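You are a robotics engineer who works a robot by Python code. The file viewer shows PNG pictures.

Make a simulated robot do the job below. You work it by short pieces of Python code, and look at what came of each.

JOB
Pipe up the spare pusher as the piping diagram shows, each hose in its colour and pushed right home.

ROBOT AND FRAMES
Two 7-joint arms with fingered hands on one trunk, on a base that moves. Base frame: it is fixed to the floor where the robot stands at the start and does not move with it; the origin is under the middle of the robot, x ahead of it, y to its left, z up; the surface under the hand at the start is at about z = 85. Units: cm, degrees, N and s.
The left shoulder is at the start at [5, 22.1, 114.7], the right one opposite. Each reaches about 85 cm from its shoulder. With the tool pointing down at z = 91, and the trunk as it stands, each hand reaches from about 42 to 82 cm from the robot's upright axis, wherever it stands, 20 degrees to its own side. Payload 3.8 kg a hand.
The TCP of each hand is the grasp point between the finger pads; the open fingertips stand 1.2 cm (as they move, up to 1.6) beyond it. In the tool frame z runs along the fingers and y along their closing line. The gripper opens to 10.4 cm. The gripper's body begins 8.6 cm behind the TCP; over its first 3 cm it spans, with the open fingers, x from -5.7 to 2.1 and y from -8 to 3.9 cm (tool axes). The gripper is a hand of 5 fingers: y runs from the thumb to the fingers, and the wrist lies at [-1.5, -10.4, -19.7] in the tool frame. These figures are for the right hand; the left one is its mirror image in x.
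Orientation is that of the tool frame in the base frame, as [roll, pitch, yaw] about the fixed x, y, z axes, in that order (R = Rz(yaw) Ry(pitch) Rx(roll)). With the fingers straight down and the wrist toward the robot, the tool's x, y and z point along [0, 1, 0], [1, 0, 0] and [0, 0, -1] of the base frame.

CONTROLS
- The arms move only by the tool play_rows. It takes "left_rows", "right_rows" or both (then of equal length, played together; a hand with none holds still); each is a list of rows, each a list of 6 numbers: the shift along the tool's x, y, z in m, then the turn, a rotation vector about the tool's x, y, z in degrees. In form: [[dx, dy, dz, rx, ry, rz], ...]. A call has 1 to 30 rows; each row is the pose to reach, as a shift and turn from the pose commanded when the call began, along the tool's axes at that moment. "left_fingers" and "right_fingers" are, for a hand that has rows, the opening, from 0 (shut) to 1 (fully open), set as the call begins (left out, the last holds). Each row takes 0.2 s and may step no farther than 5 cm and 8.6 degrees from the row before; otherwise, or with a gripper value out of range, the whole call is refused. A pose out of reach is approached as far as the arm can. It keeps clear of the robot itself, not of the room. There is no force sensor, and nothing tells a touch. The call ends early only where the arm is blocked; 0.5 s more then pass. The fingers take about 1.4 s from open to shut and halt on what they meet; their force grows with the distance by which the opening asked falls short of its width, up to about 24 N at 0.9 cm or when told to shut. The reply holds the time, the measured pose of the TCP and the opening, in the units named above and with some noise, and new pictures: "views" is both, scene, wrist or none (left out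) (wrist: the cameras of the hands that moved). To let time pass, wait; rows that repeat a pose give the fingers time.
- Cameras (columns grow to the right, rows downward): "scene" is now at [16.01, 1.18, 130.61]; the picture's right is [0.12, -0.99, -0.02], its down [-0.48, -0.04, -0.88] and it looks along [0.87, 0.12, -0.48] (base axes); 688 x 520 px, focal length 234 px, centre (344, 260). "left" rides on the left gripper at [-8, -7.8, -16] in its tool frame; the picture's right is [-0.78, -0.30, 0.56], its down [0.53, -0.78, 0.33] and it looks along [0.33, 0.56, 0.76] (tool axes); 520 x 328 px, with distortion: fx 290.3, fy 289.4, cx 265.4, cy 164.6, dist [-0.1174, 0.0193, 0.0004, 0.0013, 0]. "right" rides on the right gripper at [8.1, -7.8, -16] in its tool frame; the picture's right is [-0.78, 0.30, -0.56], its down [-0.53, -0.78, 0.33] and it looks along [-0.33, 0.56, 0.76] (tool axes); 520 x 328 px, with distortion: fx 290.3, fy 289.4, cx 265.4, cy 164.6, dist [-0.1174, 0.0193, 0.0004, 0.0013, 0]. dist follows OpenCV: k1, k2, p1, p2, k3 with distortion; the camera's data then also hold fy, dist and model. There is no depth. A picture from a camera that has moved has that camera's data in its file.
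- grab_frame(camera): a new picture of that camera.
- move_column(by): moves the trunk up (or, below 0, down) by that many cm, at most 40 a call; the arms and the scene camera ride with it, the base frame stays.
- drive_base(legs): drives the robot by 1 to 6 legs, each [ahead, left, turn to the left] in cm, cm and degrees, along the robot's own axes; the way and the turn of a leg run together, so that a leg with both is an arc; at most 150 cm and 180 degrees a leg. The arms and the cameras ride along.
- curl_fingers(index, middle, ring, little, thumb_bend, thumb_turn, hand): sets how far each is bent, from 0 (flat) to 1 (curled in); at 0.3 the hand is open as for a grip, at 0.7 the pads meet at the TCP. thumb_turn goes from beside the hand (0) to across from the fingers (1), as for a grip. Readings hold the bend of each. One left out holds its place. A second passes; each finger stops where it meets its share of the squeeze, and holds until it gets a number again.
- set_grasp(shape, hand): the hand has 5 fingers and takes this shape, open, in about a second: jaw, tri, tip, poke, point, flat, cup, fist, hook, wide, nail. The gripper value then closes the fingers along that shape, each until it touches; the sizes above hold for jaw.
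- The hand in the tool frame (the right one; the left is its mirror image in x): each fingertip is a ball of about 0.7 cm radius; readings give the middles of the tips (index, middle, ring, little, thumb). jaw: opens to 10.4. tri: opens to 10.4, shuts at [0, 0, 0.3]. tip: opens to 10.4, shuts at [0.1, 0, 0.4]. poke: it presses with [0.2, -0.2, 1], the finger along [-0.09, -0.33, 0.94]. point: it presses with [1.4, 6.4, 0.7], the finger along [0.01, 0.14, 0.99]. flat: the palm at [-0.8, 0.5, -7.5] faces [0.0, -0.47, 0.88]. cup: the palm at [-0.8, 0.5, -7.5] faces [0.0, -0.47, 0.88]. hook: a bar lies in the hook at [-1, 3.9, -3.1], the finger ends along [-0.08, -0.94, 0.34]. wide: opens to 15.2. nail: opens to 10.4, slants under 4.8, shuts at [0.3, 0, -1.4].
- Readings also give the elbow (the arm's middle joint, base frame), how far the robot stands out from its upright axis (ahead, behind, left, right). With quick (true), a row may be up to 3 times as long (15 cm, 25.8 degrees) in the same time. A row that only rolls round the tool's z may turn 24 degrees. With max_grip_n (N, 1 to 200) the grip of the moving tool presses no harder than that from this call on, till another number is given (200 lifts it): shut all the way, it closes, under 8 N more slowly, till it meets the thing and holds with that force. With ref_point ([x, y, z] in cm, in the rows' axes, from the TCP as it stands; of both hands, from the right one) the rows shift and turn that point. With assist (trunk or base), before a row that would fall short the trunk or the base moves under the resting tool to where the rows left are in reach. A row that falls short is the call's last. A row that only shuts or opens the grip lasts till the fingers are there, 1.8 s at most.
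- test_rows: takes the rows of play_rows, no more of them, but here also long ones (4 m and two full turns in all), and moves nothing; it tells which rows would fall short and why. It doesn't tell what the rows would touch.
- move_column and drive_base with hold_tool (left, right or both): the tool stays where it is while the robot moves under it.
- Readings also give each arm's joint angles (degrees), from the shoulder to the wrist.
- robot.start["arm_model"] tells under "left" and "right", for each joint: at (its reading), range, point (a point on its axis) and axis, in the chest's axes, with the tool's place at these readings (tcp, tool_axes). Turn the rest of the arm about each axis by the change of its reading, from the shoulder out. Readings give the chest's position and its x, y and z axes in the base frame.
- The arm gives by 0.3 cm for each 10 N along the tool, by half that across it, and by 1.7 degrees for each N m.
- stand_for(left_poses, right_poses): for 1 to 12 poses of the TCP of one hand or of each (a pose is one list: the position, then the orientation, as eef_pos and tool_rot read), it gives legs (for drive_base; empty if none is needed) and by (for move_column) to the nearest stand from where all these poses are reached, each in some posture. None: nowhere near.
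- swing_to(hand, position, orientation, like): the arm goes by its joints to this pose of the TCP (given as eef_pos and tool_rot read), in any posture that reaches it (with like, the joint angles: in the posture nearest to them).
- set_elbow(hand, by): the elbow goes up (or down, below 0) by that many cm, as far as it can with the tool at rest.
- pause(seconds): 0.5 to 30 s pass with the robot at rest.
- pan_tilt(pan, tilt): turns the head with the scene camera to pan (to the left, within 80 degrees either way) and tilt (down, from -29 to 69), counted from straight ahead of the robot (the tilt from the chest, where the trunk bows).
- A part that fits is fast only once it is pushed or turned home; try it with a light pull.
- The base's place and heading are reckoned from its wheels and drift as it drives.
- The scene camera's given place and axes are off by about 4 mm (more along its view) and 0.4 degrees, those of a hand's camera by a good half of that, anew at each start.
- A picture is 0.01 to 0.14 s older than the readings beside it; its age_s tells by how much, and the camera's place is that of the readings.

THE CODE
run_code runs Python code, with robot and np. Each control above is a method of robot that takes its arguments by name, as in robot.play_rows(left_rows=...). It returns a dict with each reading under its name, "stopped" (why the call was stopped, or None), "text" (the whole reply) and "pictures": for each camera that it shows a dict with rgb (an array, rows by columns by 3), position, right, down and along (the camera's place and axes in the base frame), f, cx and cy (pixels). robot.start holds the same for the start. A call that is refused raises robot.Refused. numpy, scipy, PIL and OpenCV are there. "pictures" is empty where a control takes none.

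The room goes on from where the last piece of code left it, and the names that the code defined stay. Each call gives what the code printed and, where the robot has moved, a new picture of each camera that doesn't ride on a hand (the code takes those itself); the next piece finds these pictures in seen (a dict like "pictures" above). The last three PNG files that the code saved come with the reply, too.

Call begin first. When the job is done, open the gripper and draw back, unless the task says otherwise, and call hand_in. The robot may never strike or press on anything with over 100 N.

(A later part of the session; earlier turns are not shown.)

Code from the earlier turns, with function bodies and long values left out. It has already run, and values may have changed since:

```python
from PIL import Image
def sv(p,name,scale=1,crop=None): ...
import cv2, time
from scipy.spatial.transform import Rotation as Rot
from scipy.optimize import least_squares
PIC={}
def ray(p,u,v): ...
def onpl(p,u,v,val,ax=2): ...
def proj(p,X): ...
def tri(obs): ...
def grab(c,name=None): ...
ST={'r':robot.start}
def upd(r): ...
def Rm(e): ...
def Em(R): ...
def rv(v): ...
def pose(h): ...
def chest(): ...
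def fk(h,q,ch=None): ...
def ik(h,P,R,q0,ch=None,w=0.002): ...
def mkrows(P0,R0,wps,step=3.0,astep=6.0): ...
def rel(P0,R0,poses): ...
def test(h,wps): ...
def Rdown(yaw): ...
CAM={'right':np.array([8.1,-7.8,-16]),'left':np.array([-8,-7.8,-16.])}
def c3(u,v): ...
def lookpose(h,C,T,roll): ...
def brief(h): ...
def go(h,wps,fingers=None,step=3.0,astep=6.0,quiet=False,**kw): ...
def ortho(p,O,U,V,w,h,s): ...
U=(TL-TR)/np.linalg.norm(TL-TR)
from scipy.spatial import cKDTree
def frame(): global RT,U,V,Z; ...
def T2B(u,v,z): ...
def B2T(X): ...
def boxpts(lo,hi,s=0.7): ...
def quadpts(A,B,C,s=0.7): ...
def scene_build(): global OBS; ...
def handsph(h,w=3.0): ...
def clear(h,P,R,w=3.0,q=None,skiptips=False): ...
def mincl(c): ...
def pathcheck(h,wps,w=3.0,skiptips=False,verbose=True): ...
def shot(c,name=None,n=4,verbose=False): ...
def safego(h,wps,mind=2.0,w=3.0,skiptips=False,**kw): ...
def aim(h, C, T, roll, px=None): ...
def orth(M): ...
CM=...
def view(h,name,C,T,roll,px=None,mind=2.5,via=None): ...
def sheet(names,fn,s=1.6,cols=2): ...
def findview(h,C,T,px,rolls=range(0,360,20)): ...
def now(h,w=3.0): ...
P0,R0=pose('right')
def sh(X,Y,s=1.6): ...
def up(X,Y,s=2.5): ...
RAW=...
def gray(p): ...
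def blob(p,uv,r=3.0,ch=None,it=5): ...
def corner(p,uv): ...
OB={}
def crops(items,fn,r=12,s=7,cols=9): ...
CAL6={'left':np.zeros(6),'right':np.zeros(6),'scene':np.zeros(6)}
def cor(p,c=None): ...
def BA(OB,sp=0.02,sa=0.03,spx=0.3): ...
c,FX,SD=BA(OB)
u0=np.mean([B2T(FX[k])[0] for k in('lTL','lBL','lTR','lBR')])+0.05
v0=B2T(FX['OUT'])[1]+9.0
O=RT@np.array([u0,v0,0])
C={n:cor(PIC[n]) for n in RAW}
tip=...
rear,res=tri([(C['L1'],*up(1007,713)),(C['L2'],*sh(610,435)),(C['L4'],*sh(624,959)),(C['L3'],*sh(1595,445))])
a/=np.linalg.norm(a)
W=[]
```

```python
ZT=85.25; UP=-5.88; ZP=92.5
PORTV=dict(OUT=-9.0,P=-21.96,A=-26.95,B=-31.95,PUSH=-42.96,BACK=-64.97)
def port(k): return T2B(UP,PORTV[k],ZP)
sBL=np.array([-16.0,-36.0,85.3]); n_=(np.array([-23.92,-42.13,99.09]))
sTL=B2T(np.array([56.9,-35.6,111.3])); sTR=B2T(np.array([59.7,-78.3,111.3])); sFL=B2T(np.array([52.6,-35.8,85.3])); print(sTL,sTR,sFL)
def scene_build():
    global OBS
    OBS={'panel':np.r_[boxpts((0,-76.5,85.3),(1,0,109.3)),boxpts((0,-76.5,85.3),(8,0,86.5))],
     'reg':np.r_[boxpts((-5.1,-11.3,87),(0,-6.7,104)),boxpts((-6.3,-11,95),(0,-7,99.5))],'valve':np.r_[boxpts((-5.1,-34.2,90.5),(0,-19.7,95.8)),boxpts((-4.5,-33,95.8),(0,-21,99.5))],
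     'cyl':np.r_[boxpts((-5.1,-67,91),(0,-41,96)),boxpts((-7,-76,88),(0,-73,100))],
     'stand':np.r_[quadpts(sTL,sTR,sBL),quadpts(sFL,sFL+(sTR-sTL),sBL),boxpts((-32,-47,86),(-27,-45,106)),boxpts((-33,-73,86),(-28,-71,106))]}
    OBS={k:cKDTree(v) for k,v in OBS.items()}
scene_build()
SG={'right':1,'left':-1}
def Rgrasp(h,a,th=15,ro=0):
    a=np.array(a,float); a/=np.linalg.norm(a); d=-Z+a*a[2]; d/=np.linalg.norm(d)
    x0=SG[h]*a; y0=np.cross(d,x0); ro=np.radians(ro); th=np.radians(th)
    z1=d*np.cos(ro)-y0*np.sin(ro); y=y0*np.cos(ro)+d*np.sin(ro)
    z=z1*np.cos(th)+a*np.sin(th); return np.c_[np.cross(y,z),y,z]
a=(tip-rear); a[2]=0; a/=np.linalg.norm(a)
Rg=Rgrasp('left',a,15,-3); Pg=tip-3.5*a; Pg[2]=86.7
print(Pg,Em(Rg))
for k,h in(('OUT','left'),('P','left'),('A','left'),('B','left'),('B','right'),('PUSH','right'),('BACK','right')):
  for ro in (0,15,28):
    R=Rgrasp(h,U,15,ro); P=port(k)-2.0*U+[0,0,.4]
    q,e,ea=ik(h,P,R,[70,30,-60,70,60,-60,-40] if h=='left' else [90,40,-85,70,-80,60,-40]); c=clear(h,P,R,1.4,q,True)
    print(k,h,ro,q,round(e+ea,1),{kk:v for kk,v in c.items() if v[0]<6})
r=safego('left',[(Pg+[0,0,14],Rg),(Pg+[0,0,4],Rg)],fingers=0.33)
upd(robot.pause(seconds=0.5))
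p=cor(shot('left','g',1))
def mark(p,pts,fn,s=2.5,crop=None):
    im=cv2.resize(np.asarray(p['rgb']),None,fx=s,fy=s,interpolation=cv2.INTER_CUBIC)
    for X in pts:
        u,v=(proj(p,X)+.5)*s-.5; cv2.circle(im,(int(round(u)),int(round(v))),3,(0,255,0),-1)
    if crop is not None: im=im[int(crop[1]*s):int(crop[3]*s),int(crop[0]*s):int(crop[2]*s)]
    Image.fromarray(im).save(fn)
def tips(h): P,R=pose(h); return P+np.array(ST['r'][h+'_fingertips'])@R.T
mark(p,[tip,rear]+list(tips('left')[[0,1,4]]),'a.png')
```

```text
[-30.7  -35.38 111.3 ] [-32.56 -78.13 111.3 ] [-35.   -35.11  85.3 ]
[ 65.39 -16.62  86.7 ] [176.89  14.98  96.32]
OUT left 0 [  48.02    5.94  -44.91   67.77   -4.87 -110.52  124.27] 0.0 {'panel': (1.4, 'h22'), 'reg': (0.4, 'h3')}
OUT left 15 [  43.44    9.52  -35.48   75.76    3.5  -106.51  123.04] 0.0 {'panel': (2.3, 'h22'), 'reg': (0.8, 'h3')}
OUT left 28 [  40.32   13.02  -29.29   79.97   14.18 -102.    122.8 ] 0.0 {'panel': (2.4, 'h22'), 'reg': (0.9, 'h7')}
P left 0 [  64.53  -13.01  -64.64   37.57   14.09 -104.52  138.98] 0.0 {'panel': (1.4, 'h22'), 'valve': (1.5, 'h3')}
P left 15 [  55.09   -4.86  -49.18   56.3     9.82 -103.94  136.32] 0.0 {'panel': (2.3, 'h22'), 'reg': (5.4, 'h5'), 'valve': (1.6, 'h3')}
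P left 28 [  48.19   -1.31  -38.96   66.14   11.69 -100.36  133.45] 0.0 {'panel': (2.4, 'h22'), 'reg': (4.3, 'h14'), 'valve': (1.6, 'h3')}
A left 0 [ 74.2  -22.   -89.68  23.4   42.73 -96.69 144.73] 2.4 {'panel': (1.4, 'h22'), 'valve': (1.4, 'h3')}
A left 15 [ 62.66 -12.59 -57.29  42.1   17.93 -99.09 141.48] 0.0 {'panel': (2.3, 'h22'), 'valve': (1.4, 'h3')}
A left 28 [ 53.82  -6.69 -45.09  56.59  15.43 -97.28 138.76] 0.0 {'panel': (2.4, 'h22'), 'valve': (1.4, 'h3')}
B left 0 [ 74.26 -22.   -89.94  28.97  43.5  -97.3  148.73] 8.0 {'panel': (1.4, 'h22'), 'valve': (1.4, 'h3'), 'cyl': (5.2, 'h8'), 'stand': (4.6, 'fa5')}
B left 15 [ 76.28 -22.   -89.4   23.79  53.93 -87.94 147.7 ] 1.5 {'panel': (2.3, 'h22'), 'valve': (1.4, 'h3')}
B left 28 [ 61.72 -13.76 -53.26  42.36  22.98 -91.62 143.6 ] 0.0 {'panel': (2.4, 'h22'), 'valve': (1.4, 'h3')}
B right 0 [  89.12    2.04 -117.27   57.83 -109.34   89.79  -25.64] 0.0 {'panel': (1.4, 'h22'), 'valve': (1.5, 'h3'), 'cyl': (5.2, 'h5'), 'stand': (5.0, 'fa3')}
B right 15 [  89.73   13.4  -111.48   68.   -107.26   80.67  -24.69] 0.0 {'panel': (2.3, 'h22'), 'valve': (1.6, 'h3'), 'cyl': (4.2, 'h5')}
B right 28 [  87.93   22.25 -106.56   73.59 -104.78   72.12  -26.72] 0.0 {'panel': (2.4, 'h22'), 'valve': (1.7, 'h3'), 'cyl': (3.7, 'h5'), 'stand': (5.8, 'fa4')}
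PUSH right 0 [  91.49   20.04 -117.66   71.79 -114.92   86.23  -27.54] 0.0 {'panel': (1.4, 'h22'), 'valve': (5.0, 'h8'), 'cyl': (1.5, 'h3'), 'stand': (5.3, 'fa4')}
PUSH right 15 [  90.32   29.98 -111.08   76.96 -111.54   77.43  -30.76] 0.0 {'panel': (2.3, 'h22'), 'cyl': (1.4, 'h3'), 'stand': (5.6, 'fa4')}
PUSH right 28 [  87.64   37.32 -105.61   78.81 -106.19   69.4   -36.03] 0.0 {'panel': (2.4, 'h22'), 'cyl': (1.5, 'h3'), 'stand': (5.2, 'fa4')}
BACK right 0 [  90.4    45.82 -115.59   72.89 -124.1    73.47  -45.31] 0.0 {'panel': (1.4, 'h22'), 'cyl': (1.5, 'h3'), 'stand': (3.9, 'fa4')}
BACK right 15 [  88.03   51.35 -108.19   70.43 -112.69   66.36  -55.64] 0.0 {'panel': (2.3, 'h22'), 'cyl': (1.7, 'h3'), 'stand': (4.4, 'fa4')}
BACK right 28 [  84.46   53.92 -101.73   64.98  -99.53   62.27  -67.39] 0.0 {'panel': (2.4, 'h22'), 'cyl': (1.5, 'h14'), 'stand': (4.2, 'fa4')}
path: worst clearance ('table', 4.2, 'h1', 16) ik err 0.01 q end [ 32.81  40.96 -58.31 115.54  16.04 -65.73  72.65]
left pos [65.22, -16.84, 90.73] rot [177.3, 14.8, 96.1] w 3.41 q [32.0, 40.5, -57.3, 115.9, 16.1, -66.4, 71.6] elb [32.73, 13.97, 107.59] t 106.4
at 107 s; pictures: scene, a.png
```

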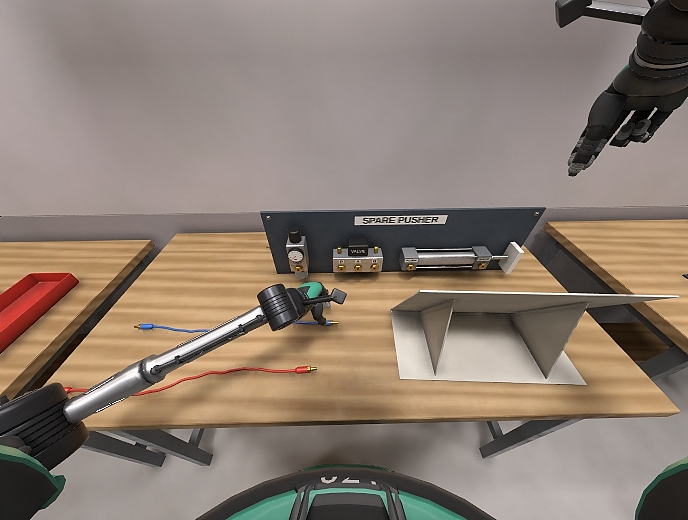

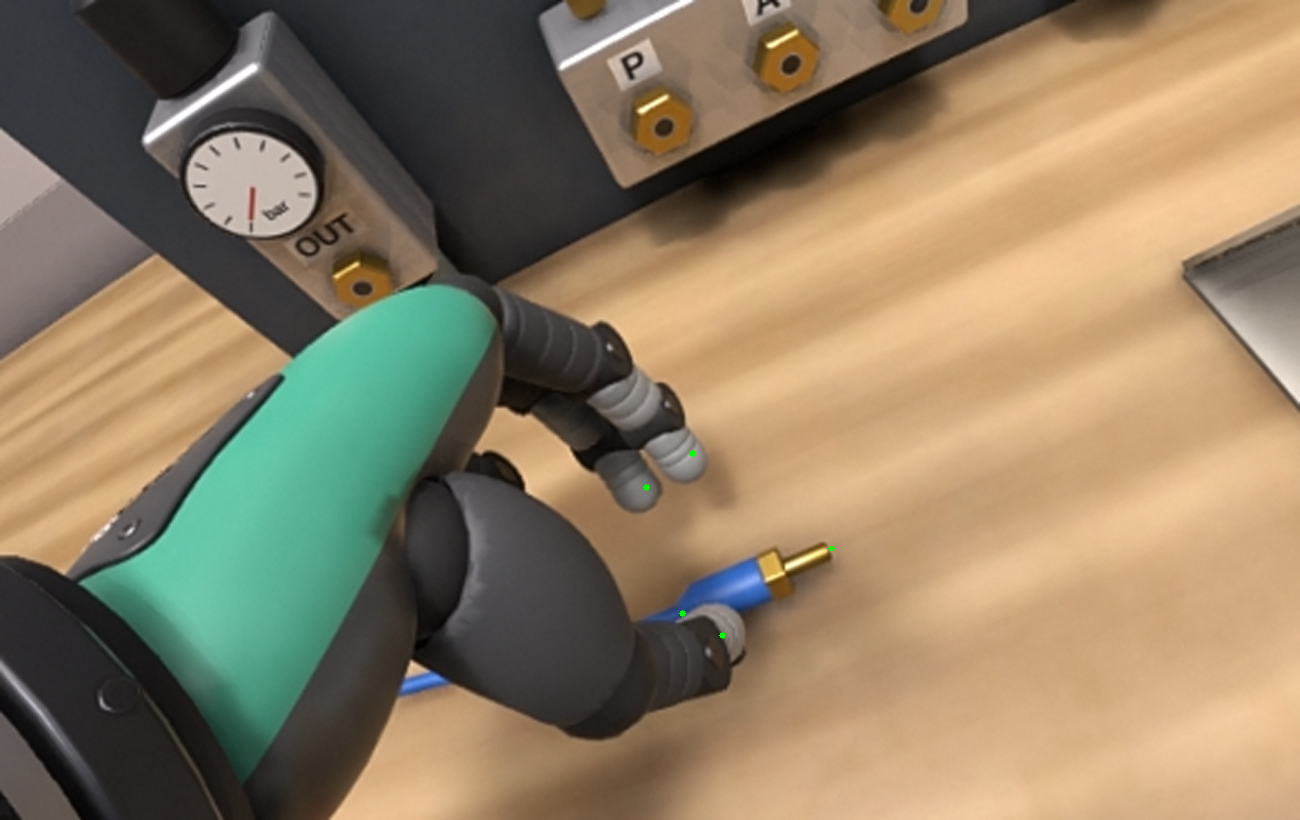

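```python
MT={'left':[], 'right':[]}
for i in range(10):
    r=upd(robot.pause(seconds=0.5))
    for h in('left','right'):
        p=grab(h); P,R=pose(h); M=orth(np.c_[p['right'],p['down'],p['along']])
        MT[h].append((R.T@(p['position']-P),R.T@M))
        if h=='left': print(P,Em(R),p['position'],Em(M),MT[h][-1][0])
for h in MT: print(h,np.mean([m[0] for m in MT[h]],0),np.std([m[0] for m in MT[h]],0),orth(np.mean([m[1] for m in MT[h]],0)))
print(r['left_fingertips'],Pg)
```

```text
[ 65.24 -16.83  90.76] [177.2  14.8  96. ] [ 57.08 -21.25 107.74] [-147.96   20.77 -100.56] [ -7.76  -7.81 -15.91]
[ 65.24 -16.83  90.76] [177.2  14.8  96. ] [ 57.08 -21.25 107.74] [-147.96   20.77 -100.56] [ -7.76  -7.81 -15.91]
[ 65.24 -16.84  90.76] [177.2  14.8  96. ] [ 57.08 -21.25 107.74] [-147.96   20.77 -100.56] [ -7.75  -7.81 -15.91]
[ 65.24 -16.84  90.76] [177.2  14.8  96. ] [ 57.08 -21.25 107.74] [-147.96   20.77 -100.56] [ -7.75  -7.81 -15.91]
[ 65.24 -16.84  90.76] [177.2  14.8  96. ] [ 57.08 -21.25 107.74] [-147.96   20.77 -100.56] [ -7.75  -7.81 -15.91]
[ 65.24 -16.83  90.76] [177.2  14.8  96. ] [ 57.08 -21.25 107.74] [-147.96   20.77 -100.56] [ -7.76  -7.81 -15.91]
[ 65.24 -16.83  90.76] [177.2  14.8  96. ] [ 57.08 -21.25 107.74] [-147.96   20.77 -100.56] [ -7.76  -7.81 -15.91]
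[ 65.24 -16.83  90.76] [177.2  14.8  96. ] [ 57.08 -21.25 107.74] [-147.96   20.77 -100.56] [ -7.76  -7.81 -15.91]
[ 65.24 -16.84  90.76] [177.2  14.8  96. ] [ 57.08 -21.25 107.74] [-147.96   20.77 -100.56] [ -7.75  -7.81 -15.91]
[ 65.24 -16.83  90.76] [177.2  14.8  96. ] [ 57.08 -21.25 107.74] [-147.96   20.77 -100.56] [ -7.76  -7.81 -15.91]
left [ -7.76  -7.81 -15.91] [0. 0. 0.] [[-0.78  0.53  0.33]
 [-0.29 -0.78  0.56]
 [ 0.56  0.33  0.76]]
right [  8.14  -7.86 -15.86] [0. 0. 0.] [[-0.78 -0.53 -0.33]
 [ 0.3  -0.78  0.56]
 [-0.56  0.33  0.76]]
[[-0.91, 2.45, 0.38], [0.83, 2.38, 0.46], [2.48, -0.68, -5.52], [3.68, -0.83, -6.21], [0.03, -2.51, 0.28]] [ 65.39 -16.62  86.7 ]
at 112 s; pictures: scene
```

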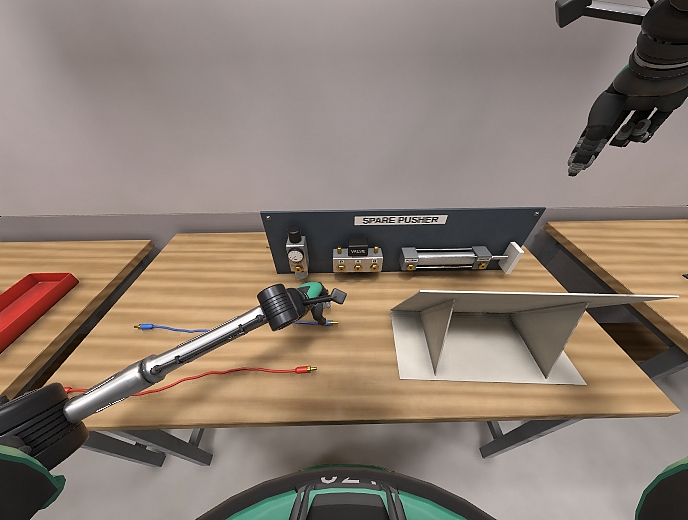

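```python
MT={h:[MT[h][0]] for h in MT}
MT['left']+=[(CAM['left'],CM['left'])]*3; MT['right']+=[(CAM['right'],CM['right'])]*3
def campose(p): return np.array(p['position']),orth(np.c_[p['right'],p['down'],p['along']])
def mount(h): return np.mean([m[0] for m in MT[h]],0),orth(np.mean([m[1] for m in MT[h]],0))
LAST={}
def tpose(h,p=None):
    if p is None:
        p=grab(h); c,M=campose(p); P,R=pose(h)
        if h not in LAST or np.linalg.norm(LAST[h]-P)>0.05: MT[h].append((R.T@(c-P),R.T@M)); LAST[h]=P
    c,M=campose(p); t,Rc=mount(h); R=M@Rc.T
    return c-R@t,R
def fine(h,P,R=None,step=0.5,astep=2.0,hold=1,fingers=None,**kw):
    P0,R0=tpose(h)
    if R is None: R=R0
    poses=mkrows(P0,R0,[(P,R)],step,astep); poses+= [poses[-1]]*hold
    assert len(poses)<=30
    a={h+'_rows':rel(P0,R0,poses)}
    if fingers is not None: a[h+'_fingers']=fingers
    r=upd(robot.play_rows(**a,**kw)); P1,R1=tpose(h)
    print('fine',h,'err',RT.T@(P1-P),np.degrees(Rot.from_matrix(R1@R.T).as_rotvec()),'w',r[h+'_gripper_width'])
    return r
def tips(h): P,R=tpose(h); return P+np.array(ST['r'][h+'_fingertips'])@R.T
print(tpose('left')[0],Em(tpose('left')[1]))
fine('left',Pg+[0,0,1.2],Rg)
fine('left',Pg+[0,0,0.3],Rg,step=0.3)
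p=cor(shot('left','g',1)); print(tips('left')[[0,1,4]])
mark(p,[tip,rear]+list(tips('left')[[0,1,4]]),'a.png',5,(200,130,400,300))
```

```text
[ 65.25 -16.68  90.69] [177.1   14.73  96.02]
fine left err [-0.02 -0.    0.09] [ 0.2  -0.19  0.11] w 3.41
fine left err [ 0.13 -0.09 -0.17] [-0.24  0.15  0.1 ] w 3.41
[[ 68.08 -17.36  86.82]
 [ 67.83 -15.72  86.29]
 [ 63.06 -17.05  86.43]]
at 115 s; pictures: scene, a.png
```

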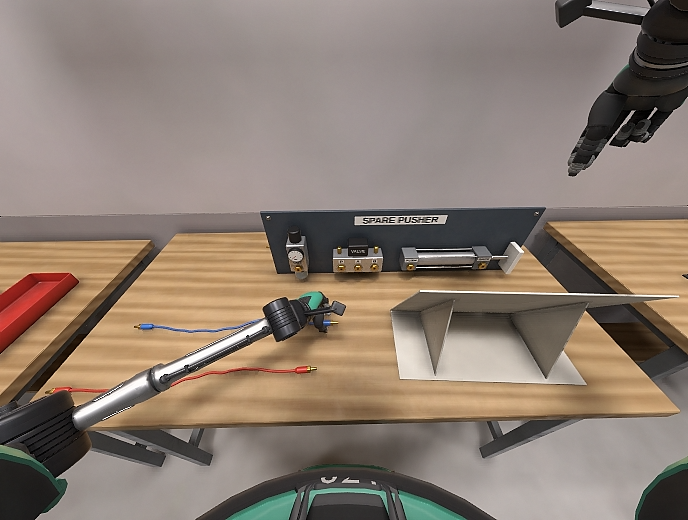

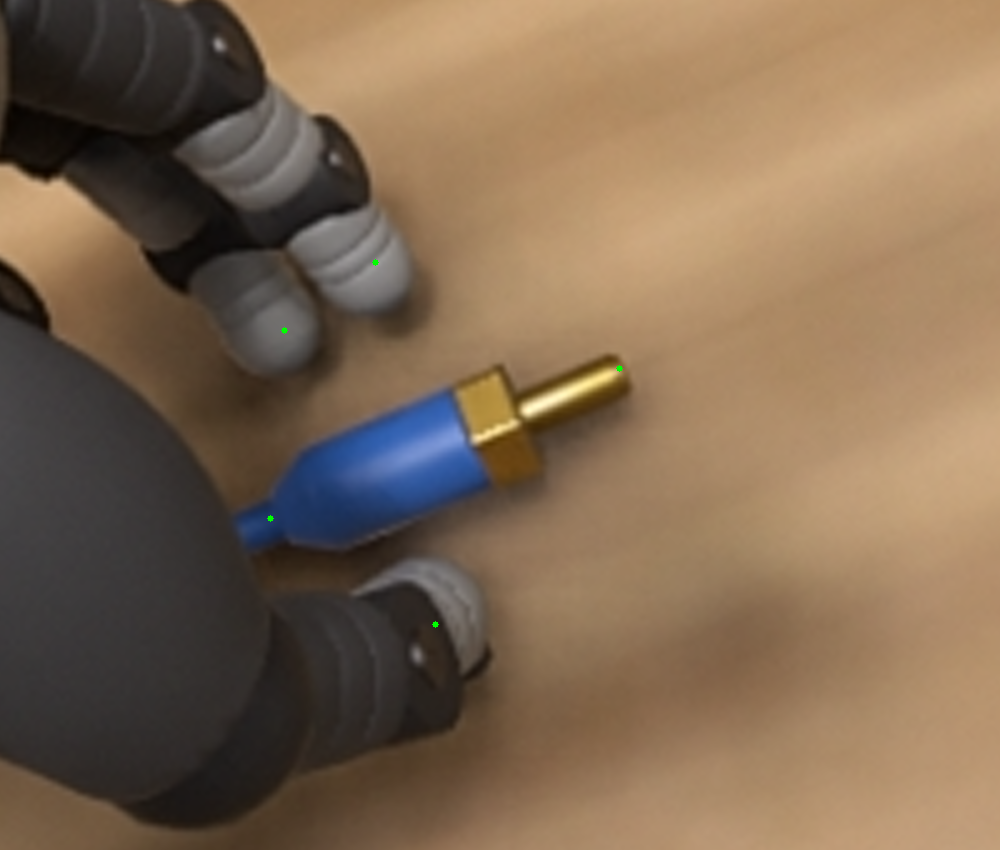

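```python
def rmove(h,d,n=None,hold=1,w=(0,0,0),about=None,fingers=None,step=0.5,**kw):
    # relative move: d in base frame (cm), w rotvec in base frame (deg) about point 'about'
    P0,R0=tpose(h); d=np.array(d,float); w=np.array(w,float)
    if about is None: about=P0
    if n is None: n=max(1,int(np.ceil(max(np.linalg.norm(d)/step,np.linalg.norm(w)/2))))
    poses=[(about+rv(w*i/n)@(P0-about)+d*i/n,rv(w*i/n)@R0) for i in range(1,n+1)]; poses+=[poses[-1]]*hold
    a={h+'_rows':rel(P0,R0,poses)}
    if fingers is not None: a[h+'_fingers']=fingers
    r=upd(robot.play_rows(**a,**kw)); P1,R1=tpose(h)
    print('rmove',h,'asked',RT.T@(poses[-1][0]-P0),'got',RT.T@(P1-P0),'rot',RT.T@np.degrees(Rot.from_matrix(R1@R0.T).as_rotvec()),'at',B2T(P1),'w',r[h+'_gripper_width'])
    return r
def grip(h,f,n=4,**kw):
    r=upd(robot.play_rows(**{h+'_rows':[[0]*6]*n,h+'_fingers':f},**kw)); print('grip',r[h+'_gripper_width'],r[h+'_bend'],np.array(r[h+'_fingertips'])[[0,1,4]].tolist()); return r
rmove('left',[-0.1,0.05,-0.28])
r=grip('left',0,8,max_grip_n=8); print(r['text'][:200])
p=cor(shot('left','g',1)); print(tips('left')[[0,1,4]])
mark(p,[tip,rear]+list(tips('left')[[0,1,4]]),'a.png',5,(200,130,400,300))
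```

```text
rmove left asked [-0.09  0.06 -0.28] got [-0.12  0.11 -0.13] rot [-0.03 -0.07  0.1 ] at [-20.18 -17.42  86.7 ] w 3.41
grip 0.82 [0.7, 0.67, 1.0, 1.0, 0.66, 1.0] [[-0.8, 0.91, 0.33], [0.85, 1.11, 0.42], [0.02, -1.3, 0.27]]
time: 118.2
left_eef_pos: [65.45, -16.54, 86.73]
left_tool_rot: [177.0, 15.2, 96.6]
left_gripper_width: 0.82
left_shape: tri
left_bend: [0.7, 0.67, 1.0, 1.0, 0.66, 1.0]
left_fingertips: [[-0.8, 0.91, 
[[ 66.48 -17.44  86.76]
 [ 66.5  -15.85  86.25]
 [ 64.2  -16.92  86.49]]
at 118 s; pictures: scene, a.png
```

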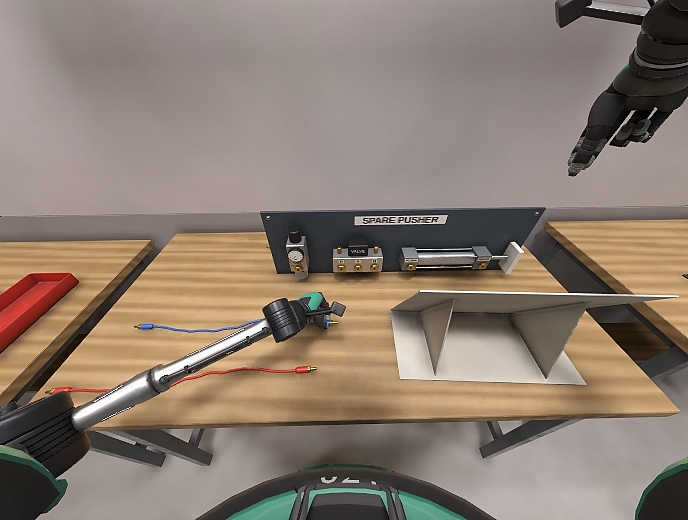

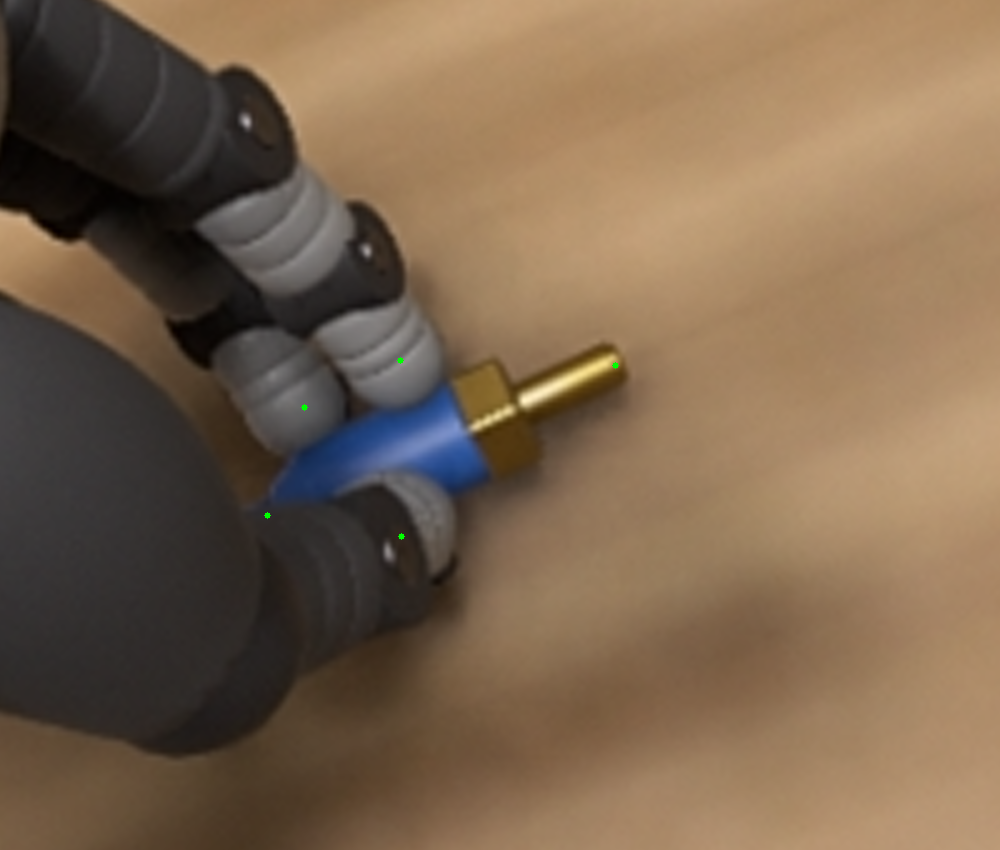

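```python
grip('left',0.27,5)
for i in range(4):
    rmove('left',[0,0,-0.15],hold=2); print(tips('left')[[0,1,4],2],np.array(ST['r']['left_fingertips'])[[0,1,4]].tolist(),pose('left')[0])
    PIC['d%d'%i]=shot('left',n=1)
p=cor(shot('left','g',1))
mark(p,[tip,rear]+list(tips('left')[[0,1,4]]),'a.png',5,(200,130,400,300))
```

```text
grip 2.82 [0.6, 0.59, 0.95, 0.96, 0.59, 1.0] [[-0.89, 2.07, 0.25], [0.8, 2.11, 0.36], [-0.03, -2.18, 0.28]]
rmove left asked [ 0.    0.   -0.15] got [-0.01  0.03 -0.19] rot [-0.02  0.06  0.11] at [-20.21 -17.35  86.59] w 2.82
[86.69 86.14 86.22] [[-0.89, 2.07, 0.25], [0.8, 2.11, 0.36], [-0.03, -2.18, 0.28]] [ 65.39 -16.54  86.59]
rmove left asked [ 0.    0.   -0.15] got [ 0.06 -0.15 -0.21] rot [ 0.02 -0.04 -0.11] at [-20.15 -17.5   86.38] w 2.84
[86.48 85.93 86.01] [[-0.89, 2.07, 0.25], [0.8, 2.11, 0.36], [-0.03, -2.18, 0.28]] [ 65.31 -16.6   86.42]
rmove left asked [ 0.    0.   -0.15] got [-0.06  0.07  0.06] rot [-0.01 -0.11  0.05] at [-20.21 -17.44  86.44] w 2.89
[86.54 86.   86.07] [[-0.89, 2.07, 0.25], [0.8, 2.11, 0.36], [-0.03, -2.18, 0.28]] [ 65.27 -16.6   86.38]
rmove left asked [ 0.    0.   -0.15] got [-0.04 -0.04 -0.01] rot [-0.03 -0.05 -0.07] at [-20.25 -17.48  86.43] w 2.9
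[86.53 85.9  86.05] [[-0.89, 2.07, 0.25], [0.97, 2.22, 0.41], [-0.03, -2.18, 0.28]] [ 65.33 -16.68  86.34]
at 123 s; pictures: scene, a.png
```

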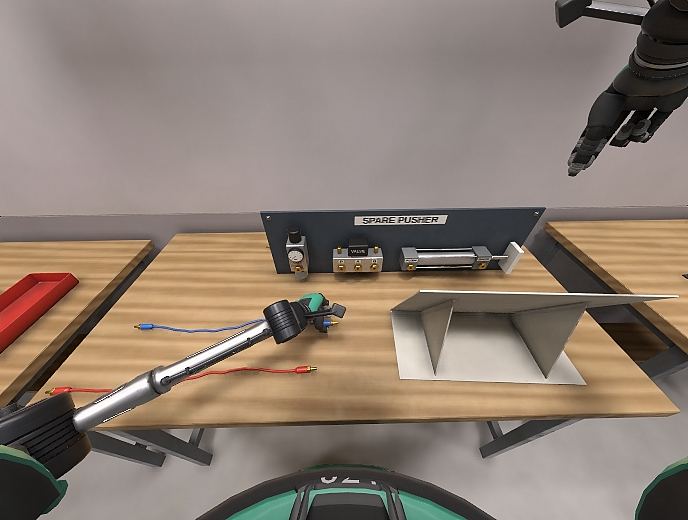

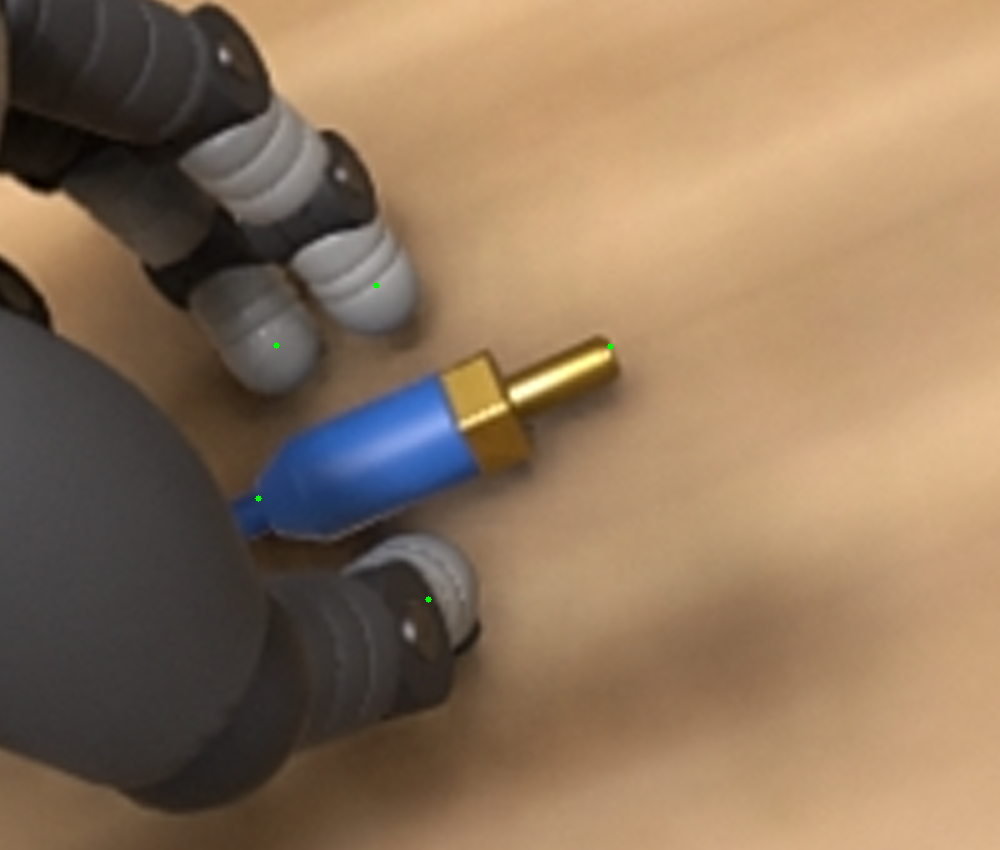

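```python
rmove('left',[0.05,0,0.22],hold=2)
r=grip('left',0,8,max_grip_n=10)
pa=cor(shot('left','g',1))
rmove('left',[0,0,3],step=0.5)
r=grip('left',0,3)
pb=cor(shot('left','g',1))
r=grip('left',0,6,max_grip_n=200)
pc=cor(shot('left','g',1))
def side(ps,fn,crop=(230,150,370,270),s=4):
    Image.fromarray(np.concatenate([cv2.resize(np.asarray(p['rgb'])[crop[1]:crop[3],crop[0]:crop[2]],None,fx=s,fy=s,interpolation=cv2.INTER_CUBIC) for p in ps],1)).save(fn)
side([pa,pb,pc],'a.png')
```

```text
rmove left asked [ 0.05 -0.01  0.22] got [0.02 0.03 0.02] rot [0.15 0.19 0.06] at [-20.23 -17.45  86.45] w 2.88
grip 1.01 [0.67, 0.66, 1.0, 1.0, 0.66, 1.0] [[-0.86, 1.1, 0.3], [0.88, 1.26, 0.38], [-0.04, -1.25, 0.31]]
rmove left asked [0. 0. 3.] got [0.13 0.08 2.69] rot [-0.01 -0.05  0.05] at [-20.21 -17.43  89.21] w 0.0
grip 0.0 [0.71, 0.71, 1.0, 1.0, 0.7, 1.0] [[-0.94, 0.42, 0.49], [0.89, 0.3, 0.41], [0.0, -0.26, 0.2]]
grip 0.0 [0.7, 0.72, 1.0, 1.0, 0.7, 1.0] [[-0.9, 0.5, 0.4], [0.88, 0.0, 0.27], [-0.15, 0.06, 0.11]]
at 131 s; pictures: scene, a.png
```

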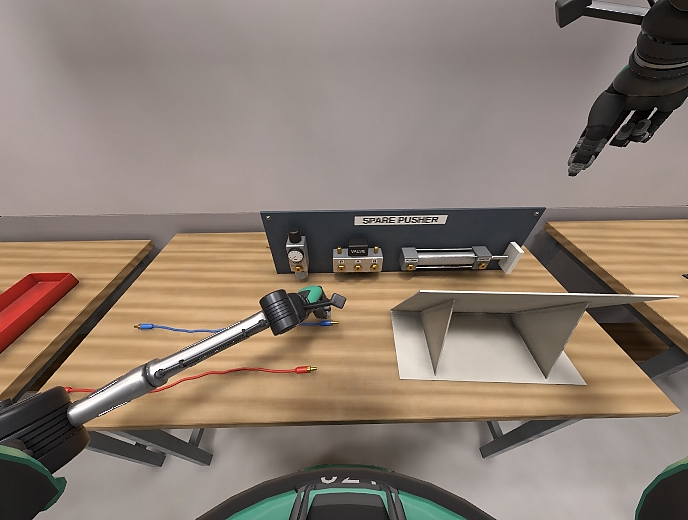

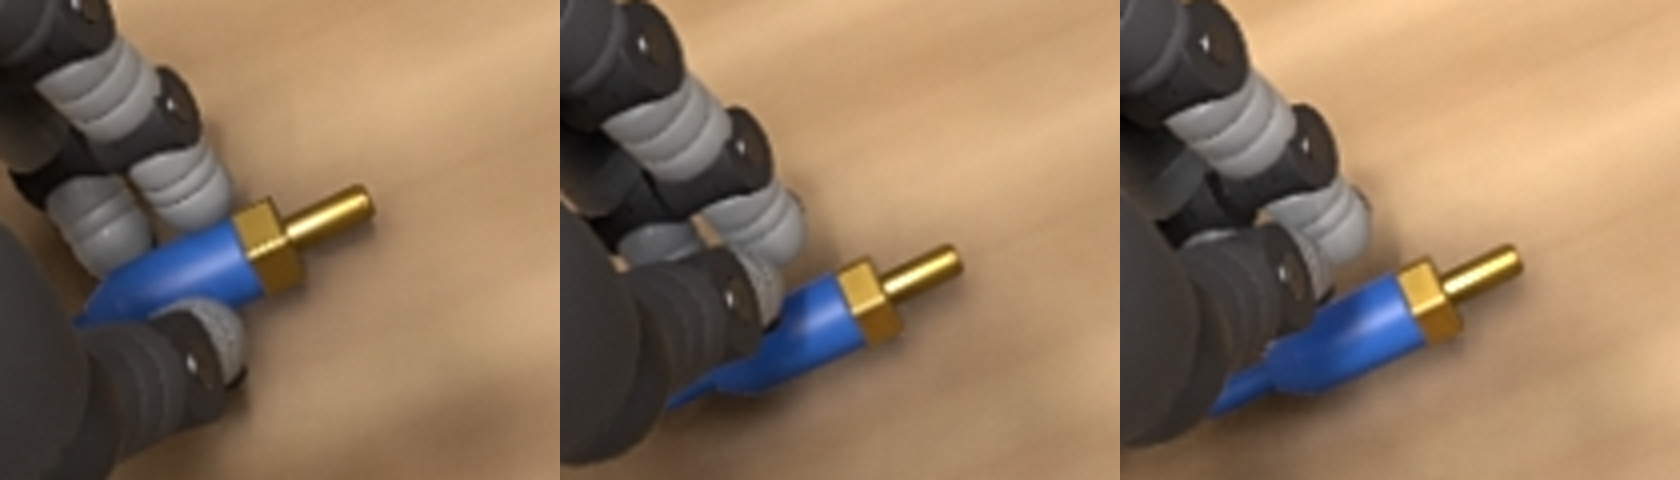

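```python
sc=seen['scene']; print(sc['position'])
d=np.array([np.cos(np.radians(35)),0.08,-np.sin(np.radians(35))]); d/=np.linalg.norm(d)
Pv=sc['position']+d*24; Rv=Rgrasp('left',-d,0,0); print(Pv,Em(Rv))
P0,R0=pose('left')
r=safego('left',[(P0+[0,0,15],R0),(Pv+[5,5,-8],Rv),(Pv,Rv)],fingers=0.3,mind=2)
ims=[]
for shp in('tri','jaw','tip','nail'):
    upd(robot.set_grasp(shape=shp,hand='left'))
    for f in(0.25,0.11):
        grip('left',f,4); s=grab('scene'); u,v=proj(s,tpose('left')[0]).astype(int)
        ims.append(cv2.resize(np.asarray(s['rgb'])[v-100:v+25,u-60:u+60],None,fx=3.5,fy=3.5,interpolation=cv2.INTER_CUBIC))
Image.fromarray(np.concatenate([np.concatenate(ims[0::2],1),np.concatenate(ims[1::2],1)])).save('a.png')
```

```text
[ 30.81 -25.3  141.13]
[ 50.41 -23.39 127.41] [180.    34.87   5.58]
path: worst clearance ('table', 5.7, 'h1', 0) ik err 0.01 q end [  70.91   19.58  -36.3    99.81  115.97 -104.47    9.72]
left pos [50.15, -23.43, 127.39] rot [-179.9, 34.8, 5.4] w 3.07 q [73.7, 22.4, -40.2, 100.2, 119.1, -101.2, 8.4] elb [46.94, 7.48, 120.55] t 136.5
grip 2.68 [0.6, 0.6, 0.95, 0.96, 0.59, 1.0] [[-0.95, 1.95, 0.44], [0.91, 2.14, 0.46], [0.03, -2.1, 0.37]]
grip 1.11 [0.65, 0.66, 0.95, 0.96, 0.66, 1.0] [[-0.93, 1.32, 0.37], [0.9, 1.35, 0.38], [-0.02, -1.42, 0.28]]
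grip 2.56 [0.6, 0.61, 0.6, 0.6, 0.61, 1.0] [[-0.64, 1.99, 0.38], [1.11, 2.02, 0.39], [-0.07, -2.11, 0.29]]
grip 0.98 [0.65, 0.65, 0.65, 0.66, 0.66, 1.0] [[-0.63, 1.39, 0.42], [1.1, 1.3, 0.38], [-0.05, -1.37, 0.3]]
grip 2.5 [0.6, 0.93, 0.95, 0.96, 0.61, 1.0] [[-0.04, 1.94, 0.42], [0.94, -0.43, -4.7], [0.05, -2.11, 0.37]]
grip 1.08 [0.65, 0.93, 0.95, 0.96, 0.66, 1.0] [[-0.03, 1.34, 0.41], [0.94, -0.43, -4.7], [-0.03, -1.4, 0.35]]
grip 2.61 [0.71, 0.93, 0.95, 0.96, 0.5, 1.0] [[-0.2, 2.03, -1.37], [0.94, -0.43, -4.7], [-0.16, -2.1, -1.54]]
grip 1.16 [0.74, 0.93, 0.95, 0.96, 0.5, 1.0] [[-0.42, 1.24, -1.44], [0.94, -0.43, -4.7], [-0.23, -1.29, -1.45]]
at 156 s; pictures: scene, a.png
```

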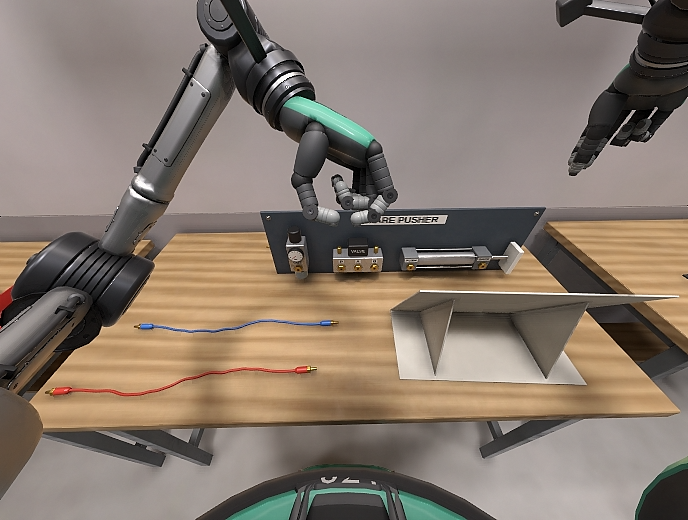

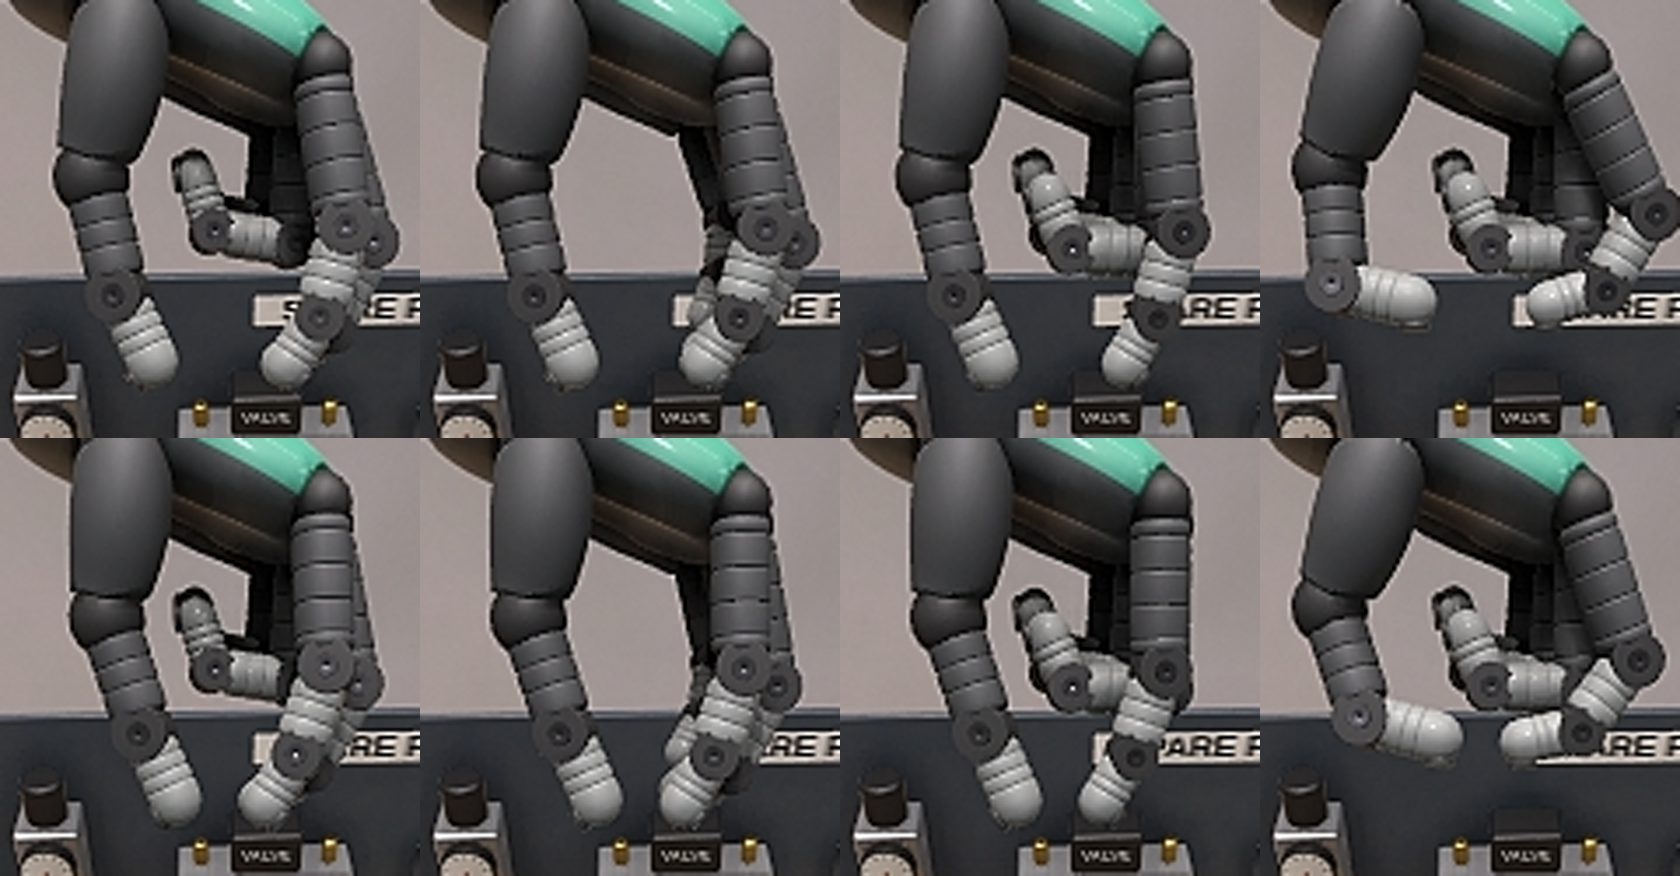

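```python
upd(robot.set_grasp(shape='tri',hand='left'))
p=PIC['g']; pc=cor(p)
def c4(X,Y): return ((X%560+.5)/4-.5+230,(Y+.5)/4-.5+150)
tip=onpl(pc,*c4(1521,256),86.0); rear=onpl(pc,*c4(1272,382),86.0); print(tip,rear,np.linalg.norm(tip-rear))
a=(tip-rear); a[2]=0; a/=np.linalg.norm(a)
Rg=Rgrasp('left',a,0,0); Pg=tip-3.25*a; Pg[2]=86.35
P0,R0=pose('left')
r=safego('left',[(Pg+[0,0,25],Rg),(Pg+[0,0,3],Rg)],fingers=0.28)
fine('left',Pg+[0,0,0.6],Rg)
for i in range(4):
    rmove('left',[0,0,-0.2],hold=2); print(tips('left')[[0,1,4],2])
p=cor(shot('left','g',1))
mark(p,[tip,rear]+list(tips('left')[[0,1,4]]),'a.png',5,(200,130,400,300))
```

```text
[ 65.84 -20.13  86.  ] [ 64.87 -15.06  86.  ] 5.165607512538287
path: worst clearance ('table', 2.9, 'h0', 20) ik err 0.01 q end [ 56.05  35.17 -82.78 109.32  21.11 -80.85  83.69]
left pos [65.42, -17.04, 89.39] rot [-179.8, -0.2, 100.5] w 2.87 q [57.9, 34.9, -84.2, 108.7, 22.4, -80.4, 84.0] elb [40.94, 11.88, 113.15] t 164.0
fine left err [-0.04 -0.    0.03] [-0.14 -0.08  0.09] w 2.87
rmove left asked [ 0.   0.  -0.2] got [ 0.07 -0.01 -0.23] rot [ 0.01 -0.07 -0.11] at [-20.36 -17.76  86.75] w 2.87
[86.32 86.45 86.42]
rmove left asked [ 0.   0.  -0.2] got [-0.06 -0.1  -0.17] rot [ 0.04 -0.02  0.1 ] at [-20.42 -17.86  86.58] w 2.87
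[86.15 86.28 86.25]
rmove left asked [ 0.   0.  -0.2] got [-0.12  0.14 -0.24] rot [-0.03  0.05  0.01] at [-20.53 -17.72  86.35] w 2.87
[85.91 86.04 86.01]
rmove left asked [ 0.   0.  -0.2] got [ 0.04  0.05 -0.2 ] rot [-0.12 -0.    0.02] at [-20.49 -17.67  86.14] w 2.88
[85.71 85.83 85.81]
at 168 s; pictures: scene, a.png
```

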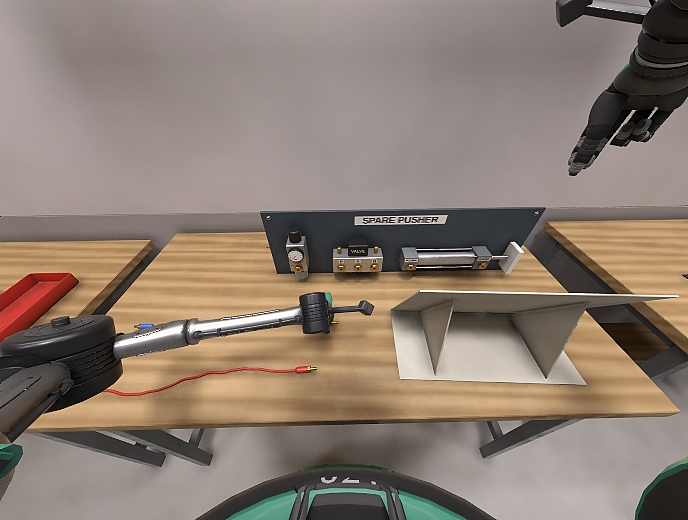

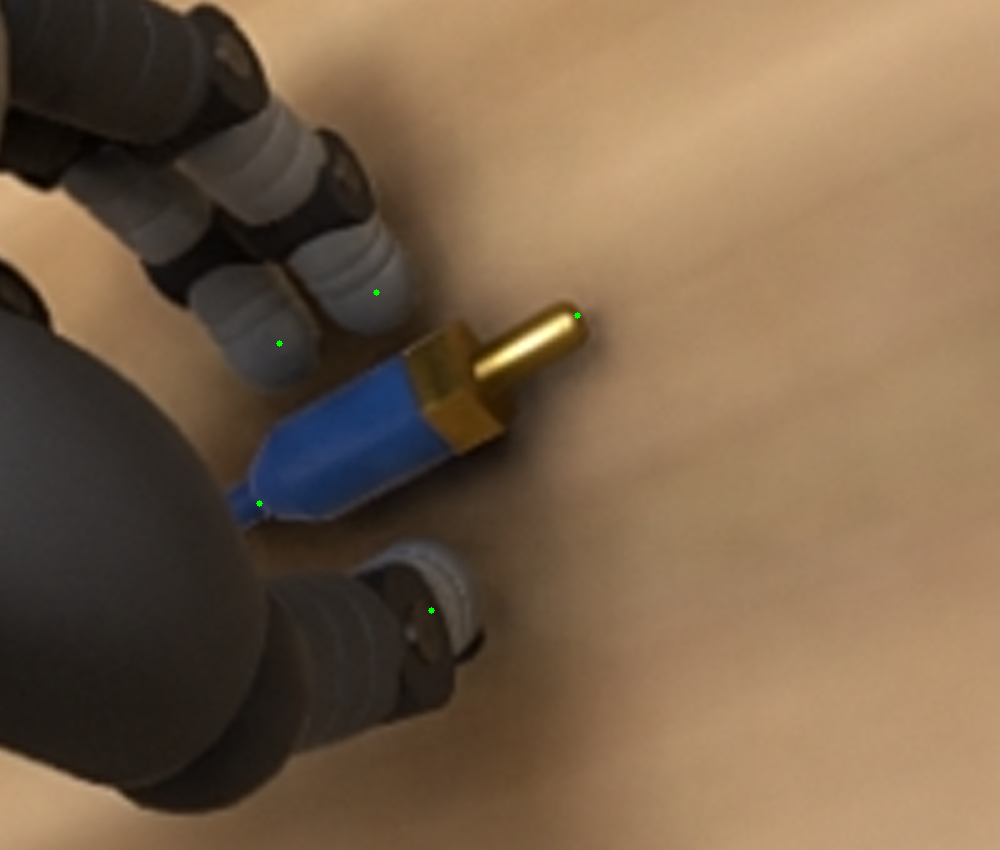

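```python
def flow(p,q,box):
    g1=gray(p)[box[1]:box[3],box[0]:box[2]]; g2=gray(q)[box[1]:box[3],box[0]:box[2]]
    W=np.eye(2,3,dtype=np.float32)
    try: cc,W=cv2.findTransformECC(g1,g2,W,cv2.MOTION_TRANSLATION,(3,100,1e-5),None,3)
    except Exception as e: return None
    return W[:,2]
prev=PIC['g']
for i in range(2):
    rmove('left',[0,0,-0.12],hold=2); p=shot('left',n=1); print(tips('left')[[0,1,4],2],pose('left')[0],flow(prev,p,(285,180,330,225))); prev=p
```

```text
rmove left asked [ 0.    0.   -0.12] got [ 0.1  -0.11 -0.12] rot [-0.04  0.    0.02] at [-20.39 -17.77  86.02] w 3.27
[85.59 85.71 85.82] [ 65.19 -16.87  86.17] [-0.59  0.06]
rmove left asked [ 0.    0.   -0.12] got [ 0.05 -0.04  0.06] rot [-0.05 -0.1   0.06] at [-20.34 -17.81  86.08] w 3.08
[85.69 85.68 85.77] [ 65.26 -16.94  86.23] [-0.53 -0.9 ]
at 171 s; pictures: scene
```

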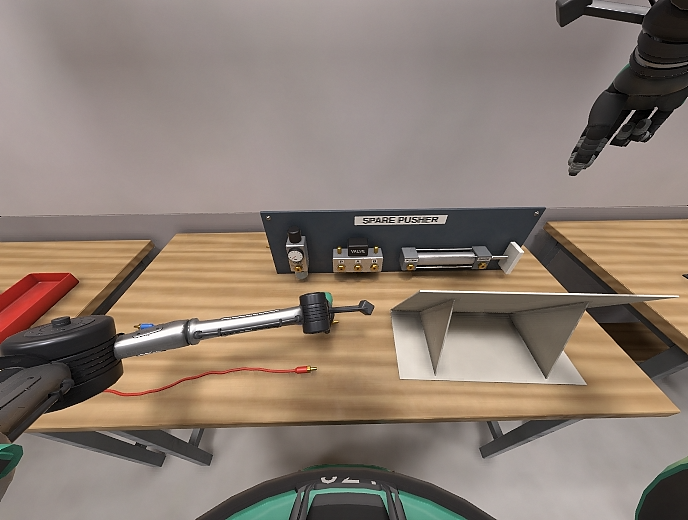

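```python
ZT=85.0
rmove('left',[0,0,0.2],hold=2)
r=grip('left',0,8,max_grip_n=10)
ps=[shot('left',n=1)]
for dz in(0.2,0.3,0.5,1.0,1.0):
    rmove('left',[0,0,dz],step=0.2,hold=1); ps.append(shot('left',n=1)); print(np.array(ST['r']['left_fingertips'])[[0,1,4]].tolist())
side(ps[:3],'a.png'); side(ps[3:],'b.png')
```

```text
rmove left asked [0.  0.  0.2] got [-0.07  0.12  0.12] rot [ 0.11  0.19 -0.07] at [-20.41 -17.69  86.2 ] w 2.82
grip 0.62 [0.68, 0.68, 1.0, 1.0, 0.66, 1.0] [[-0.84, 0.96, 0.44], [0.82, 0.99, 0.34], [-0.02, -1.58, 0.39]]
rmove left asked [0.  0.  0.2] got [ 0.08  0.22 -0.12] rot [0.05 0.04 0.08] at [-20.39 -17.56  86.23] w 0.61
[[-0.84, 0.96, 0.44], [0.82, 0.99, 0.34], [-0.02, -1.58, 0.39]]
rmove left asked [0.  0.  0.3] got [ 0.06 -0.03  0.35] rot [ 0.07 -0.13  0.03] at [-20.31 -17.6   86.57] w 0.61
[[-0.84, 0.96, 0.44], [0.82, 0.99, 0.34], [-0.02, -1.58, 0.39]]
rmove left asked [0.  0.  0.5] got [-0.1  -0.09  0.45] rot [ 0.02 -0.    0.06] at [-20.41 -17.69  87.02] w 0.61
[[-0.84, 0.96, 0.44], [0.82, 0.99, 0.34], [-0.02, -1.58, 0.39]]
rmove left asked [0. 0. 1.] got [-0.02 -0.09  1.01] rot [-0.01  0.02 -0.04] at [-20.43 -17.78  88.03] w 0.61
[[-0.84, 0.96, 0.44], [0.82, 0.99, 0.34], [-0.02, -1.58, 0.39]]
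rmove left asked [0. 0. 1.] got [-0.15  0.13  0.95] rot [-0.02  0.04 -0.08] at [-20.59 -17.64  88.98] w 0.61
[[-0.84, 0.96, 0.44], [0.82, 0.99, 0.34], [-0.02, -1.58, 0.39]]
at 179 s; pictures: scene, a.png, b.png
```

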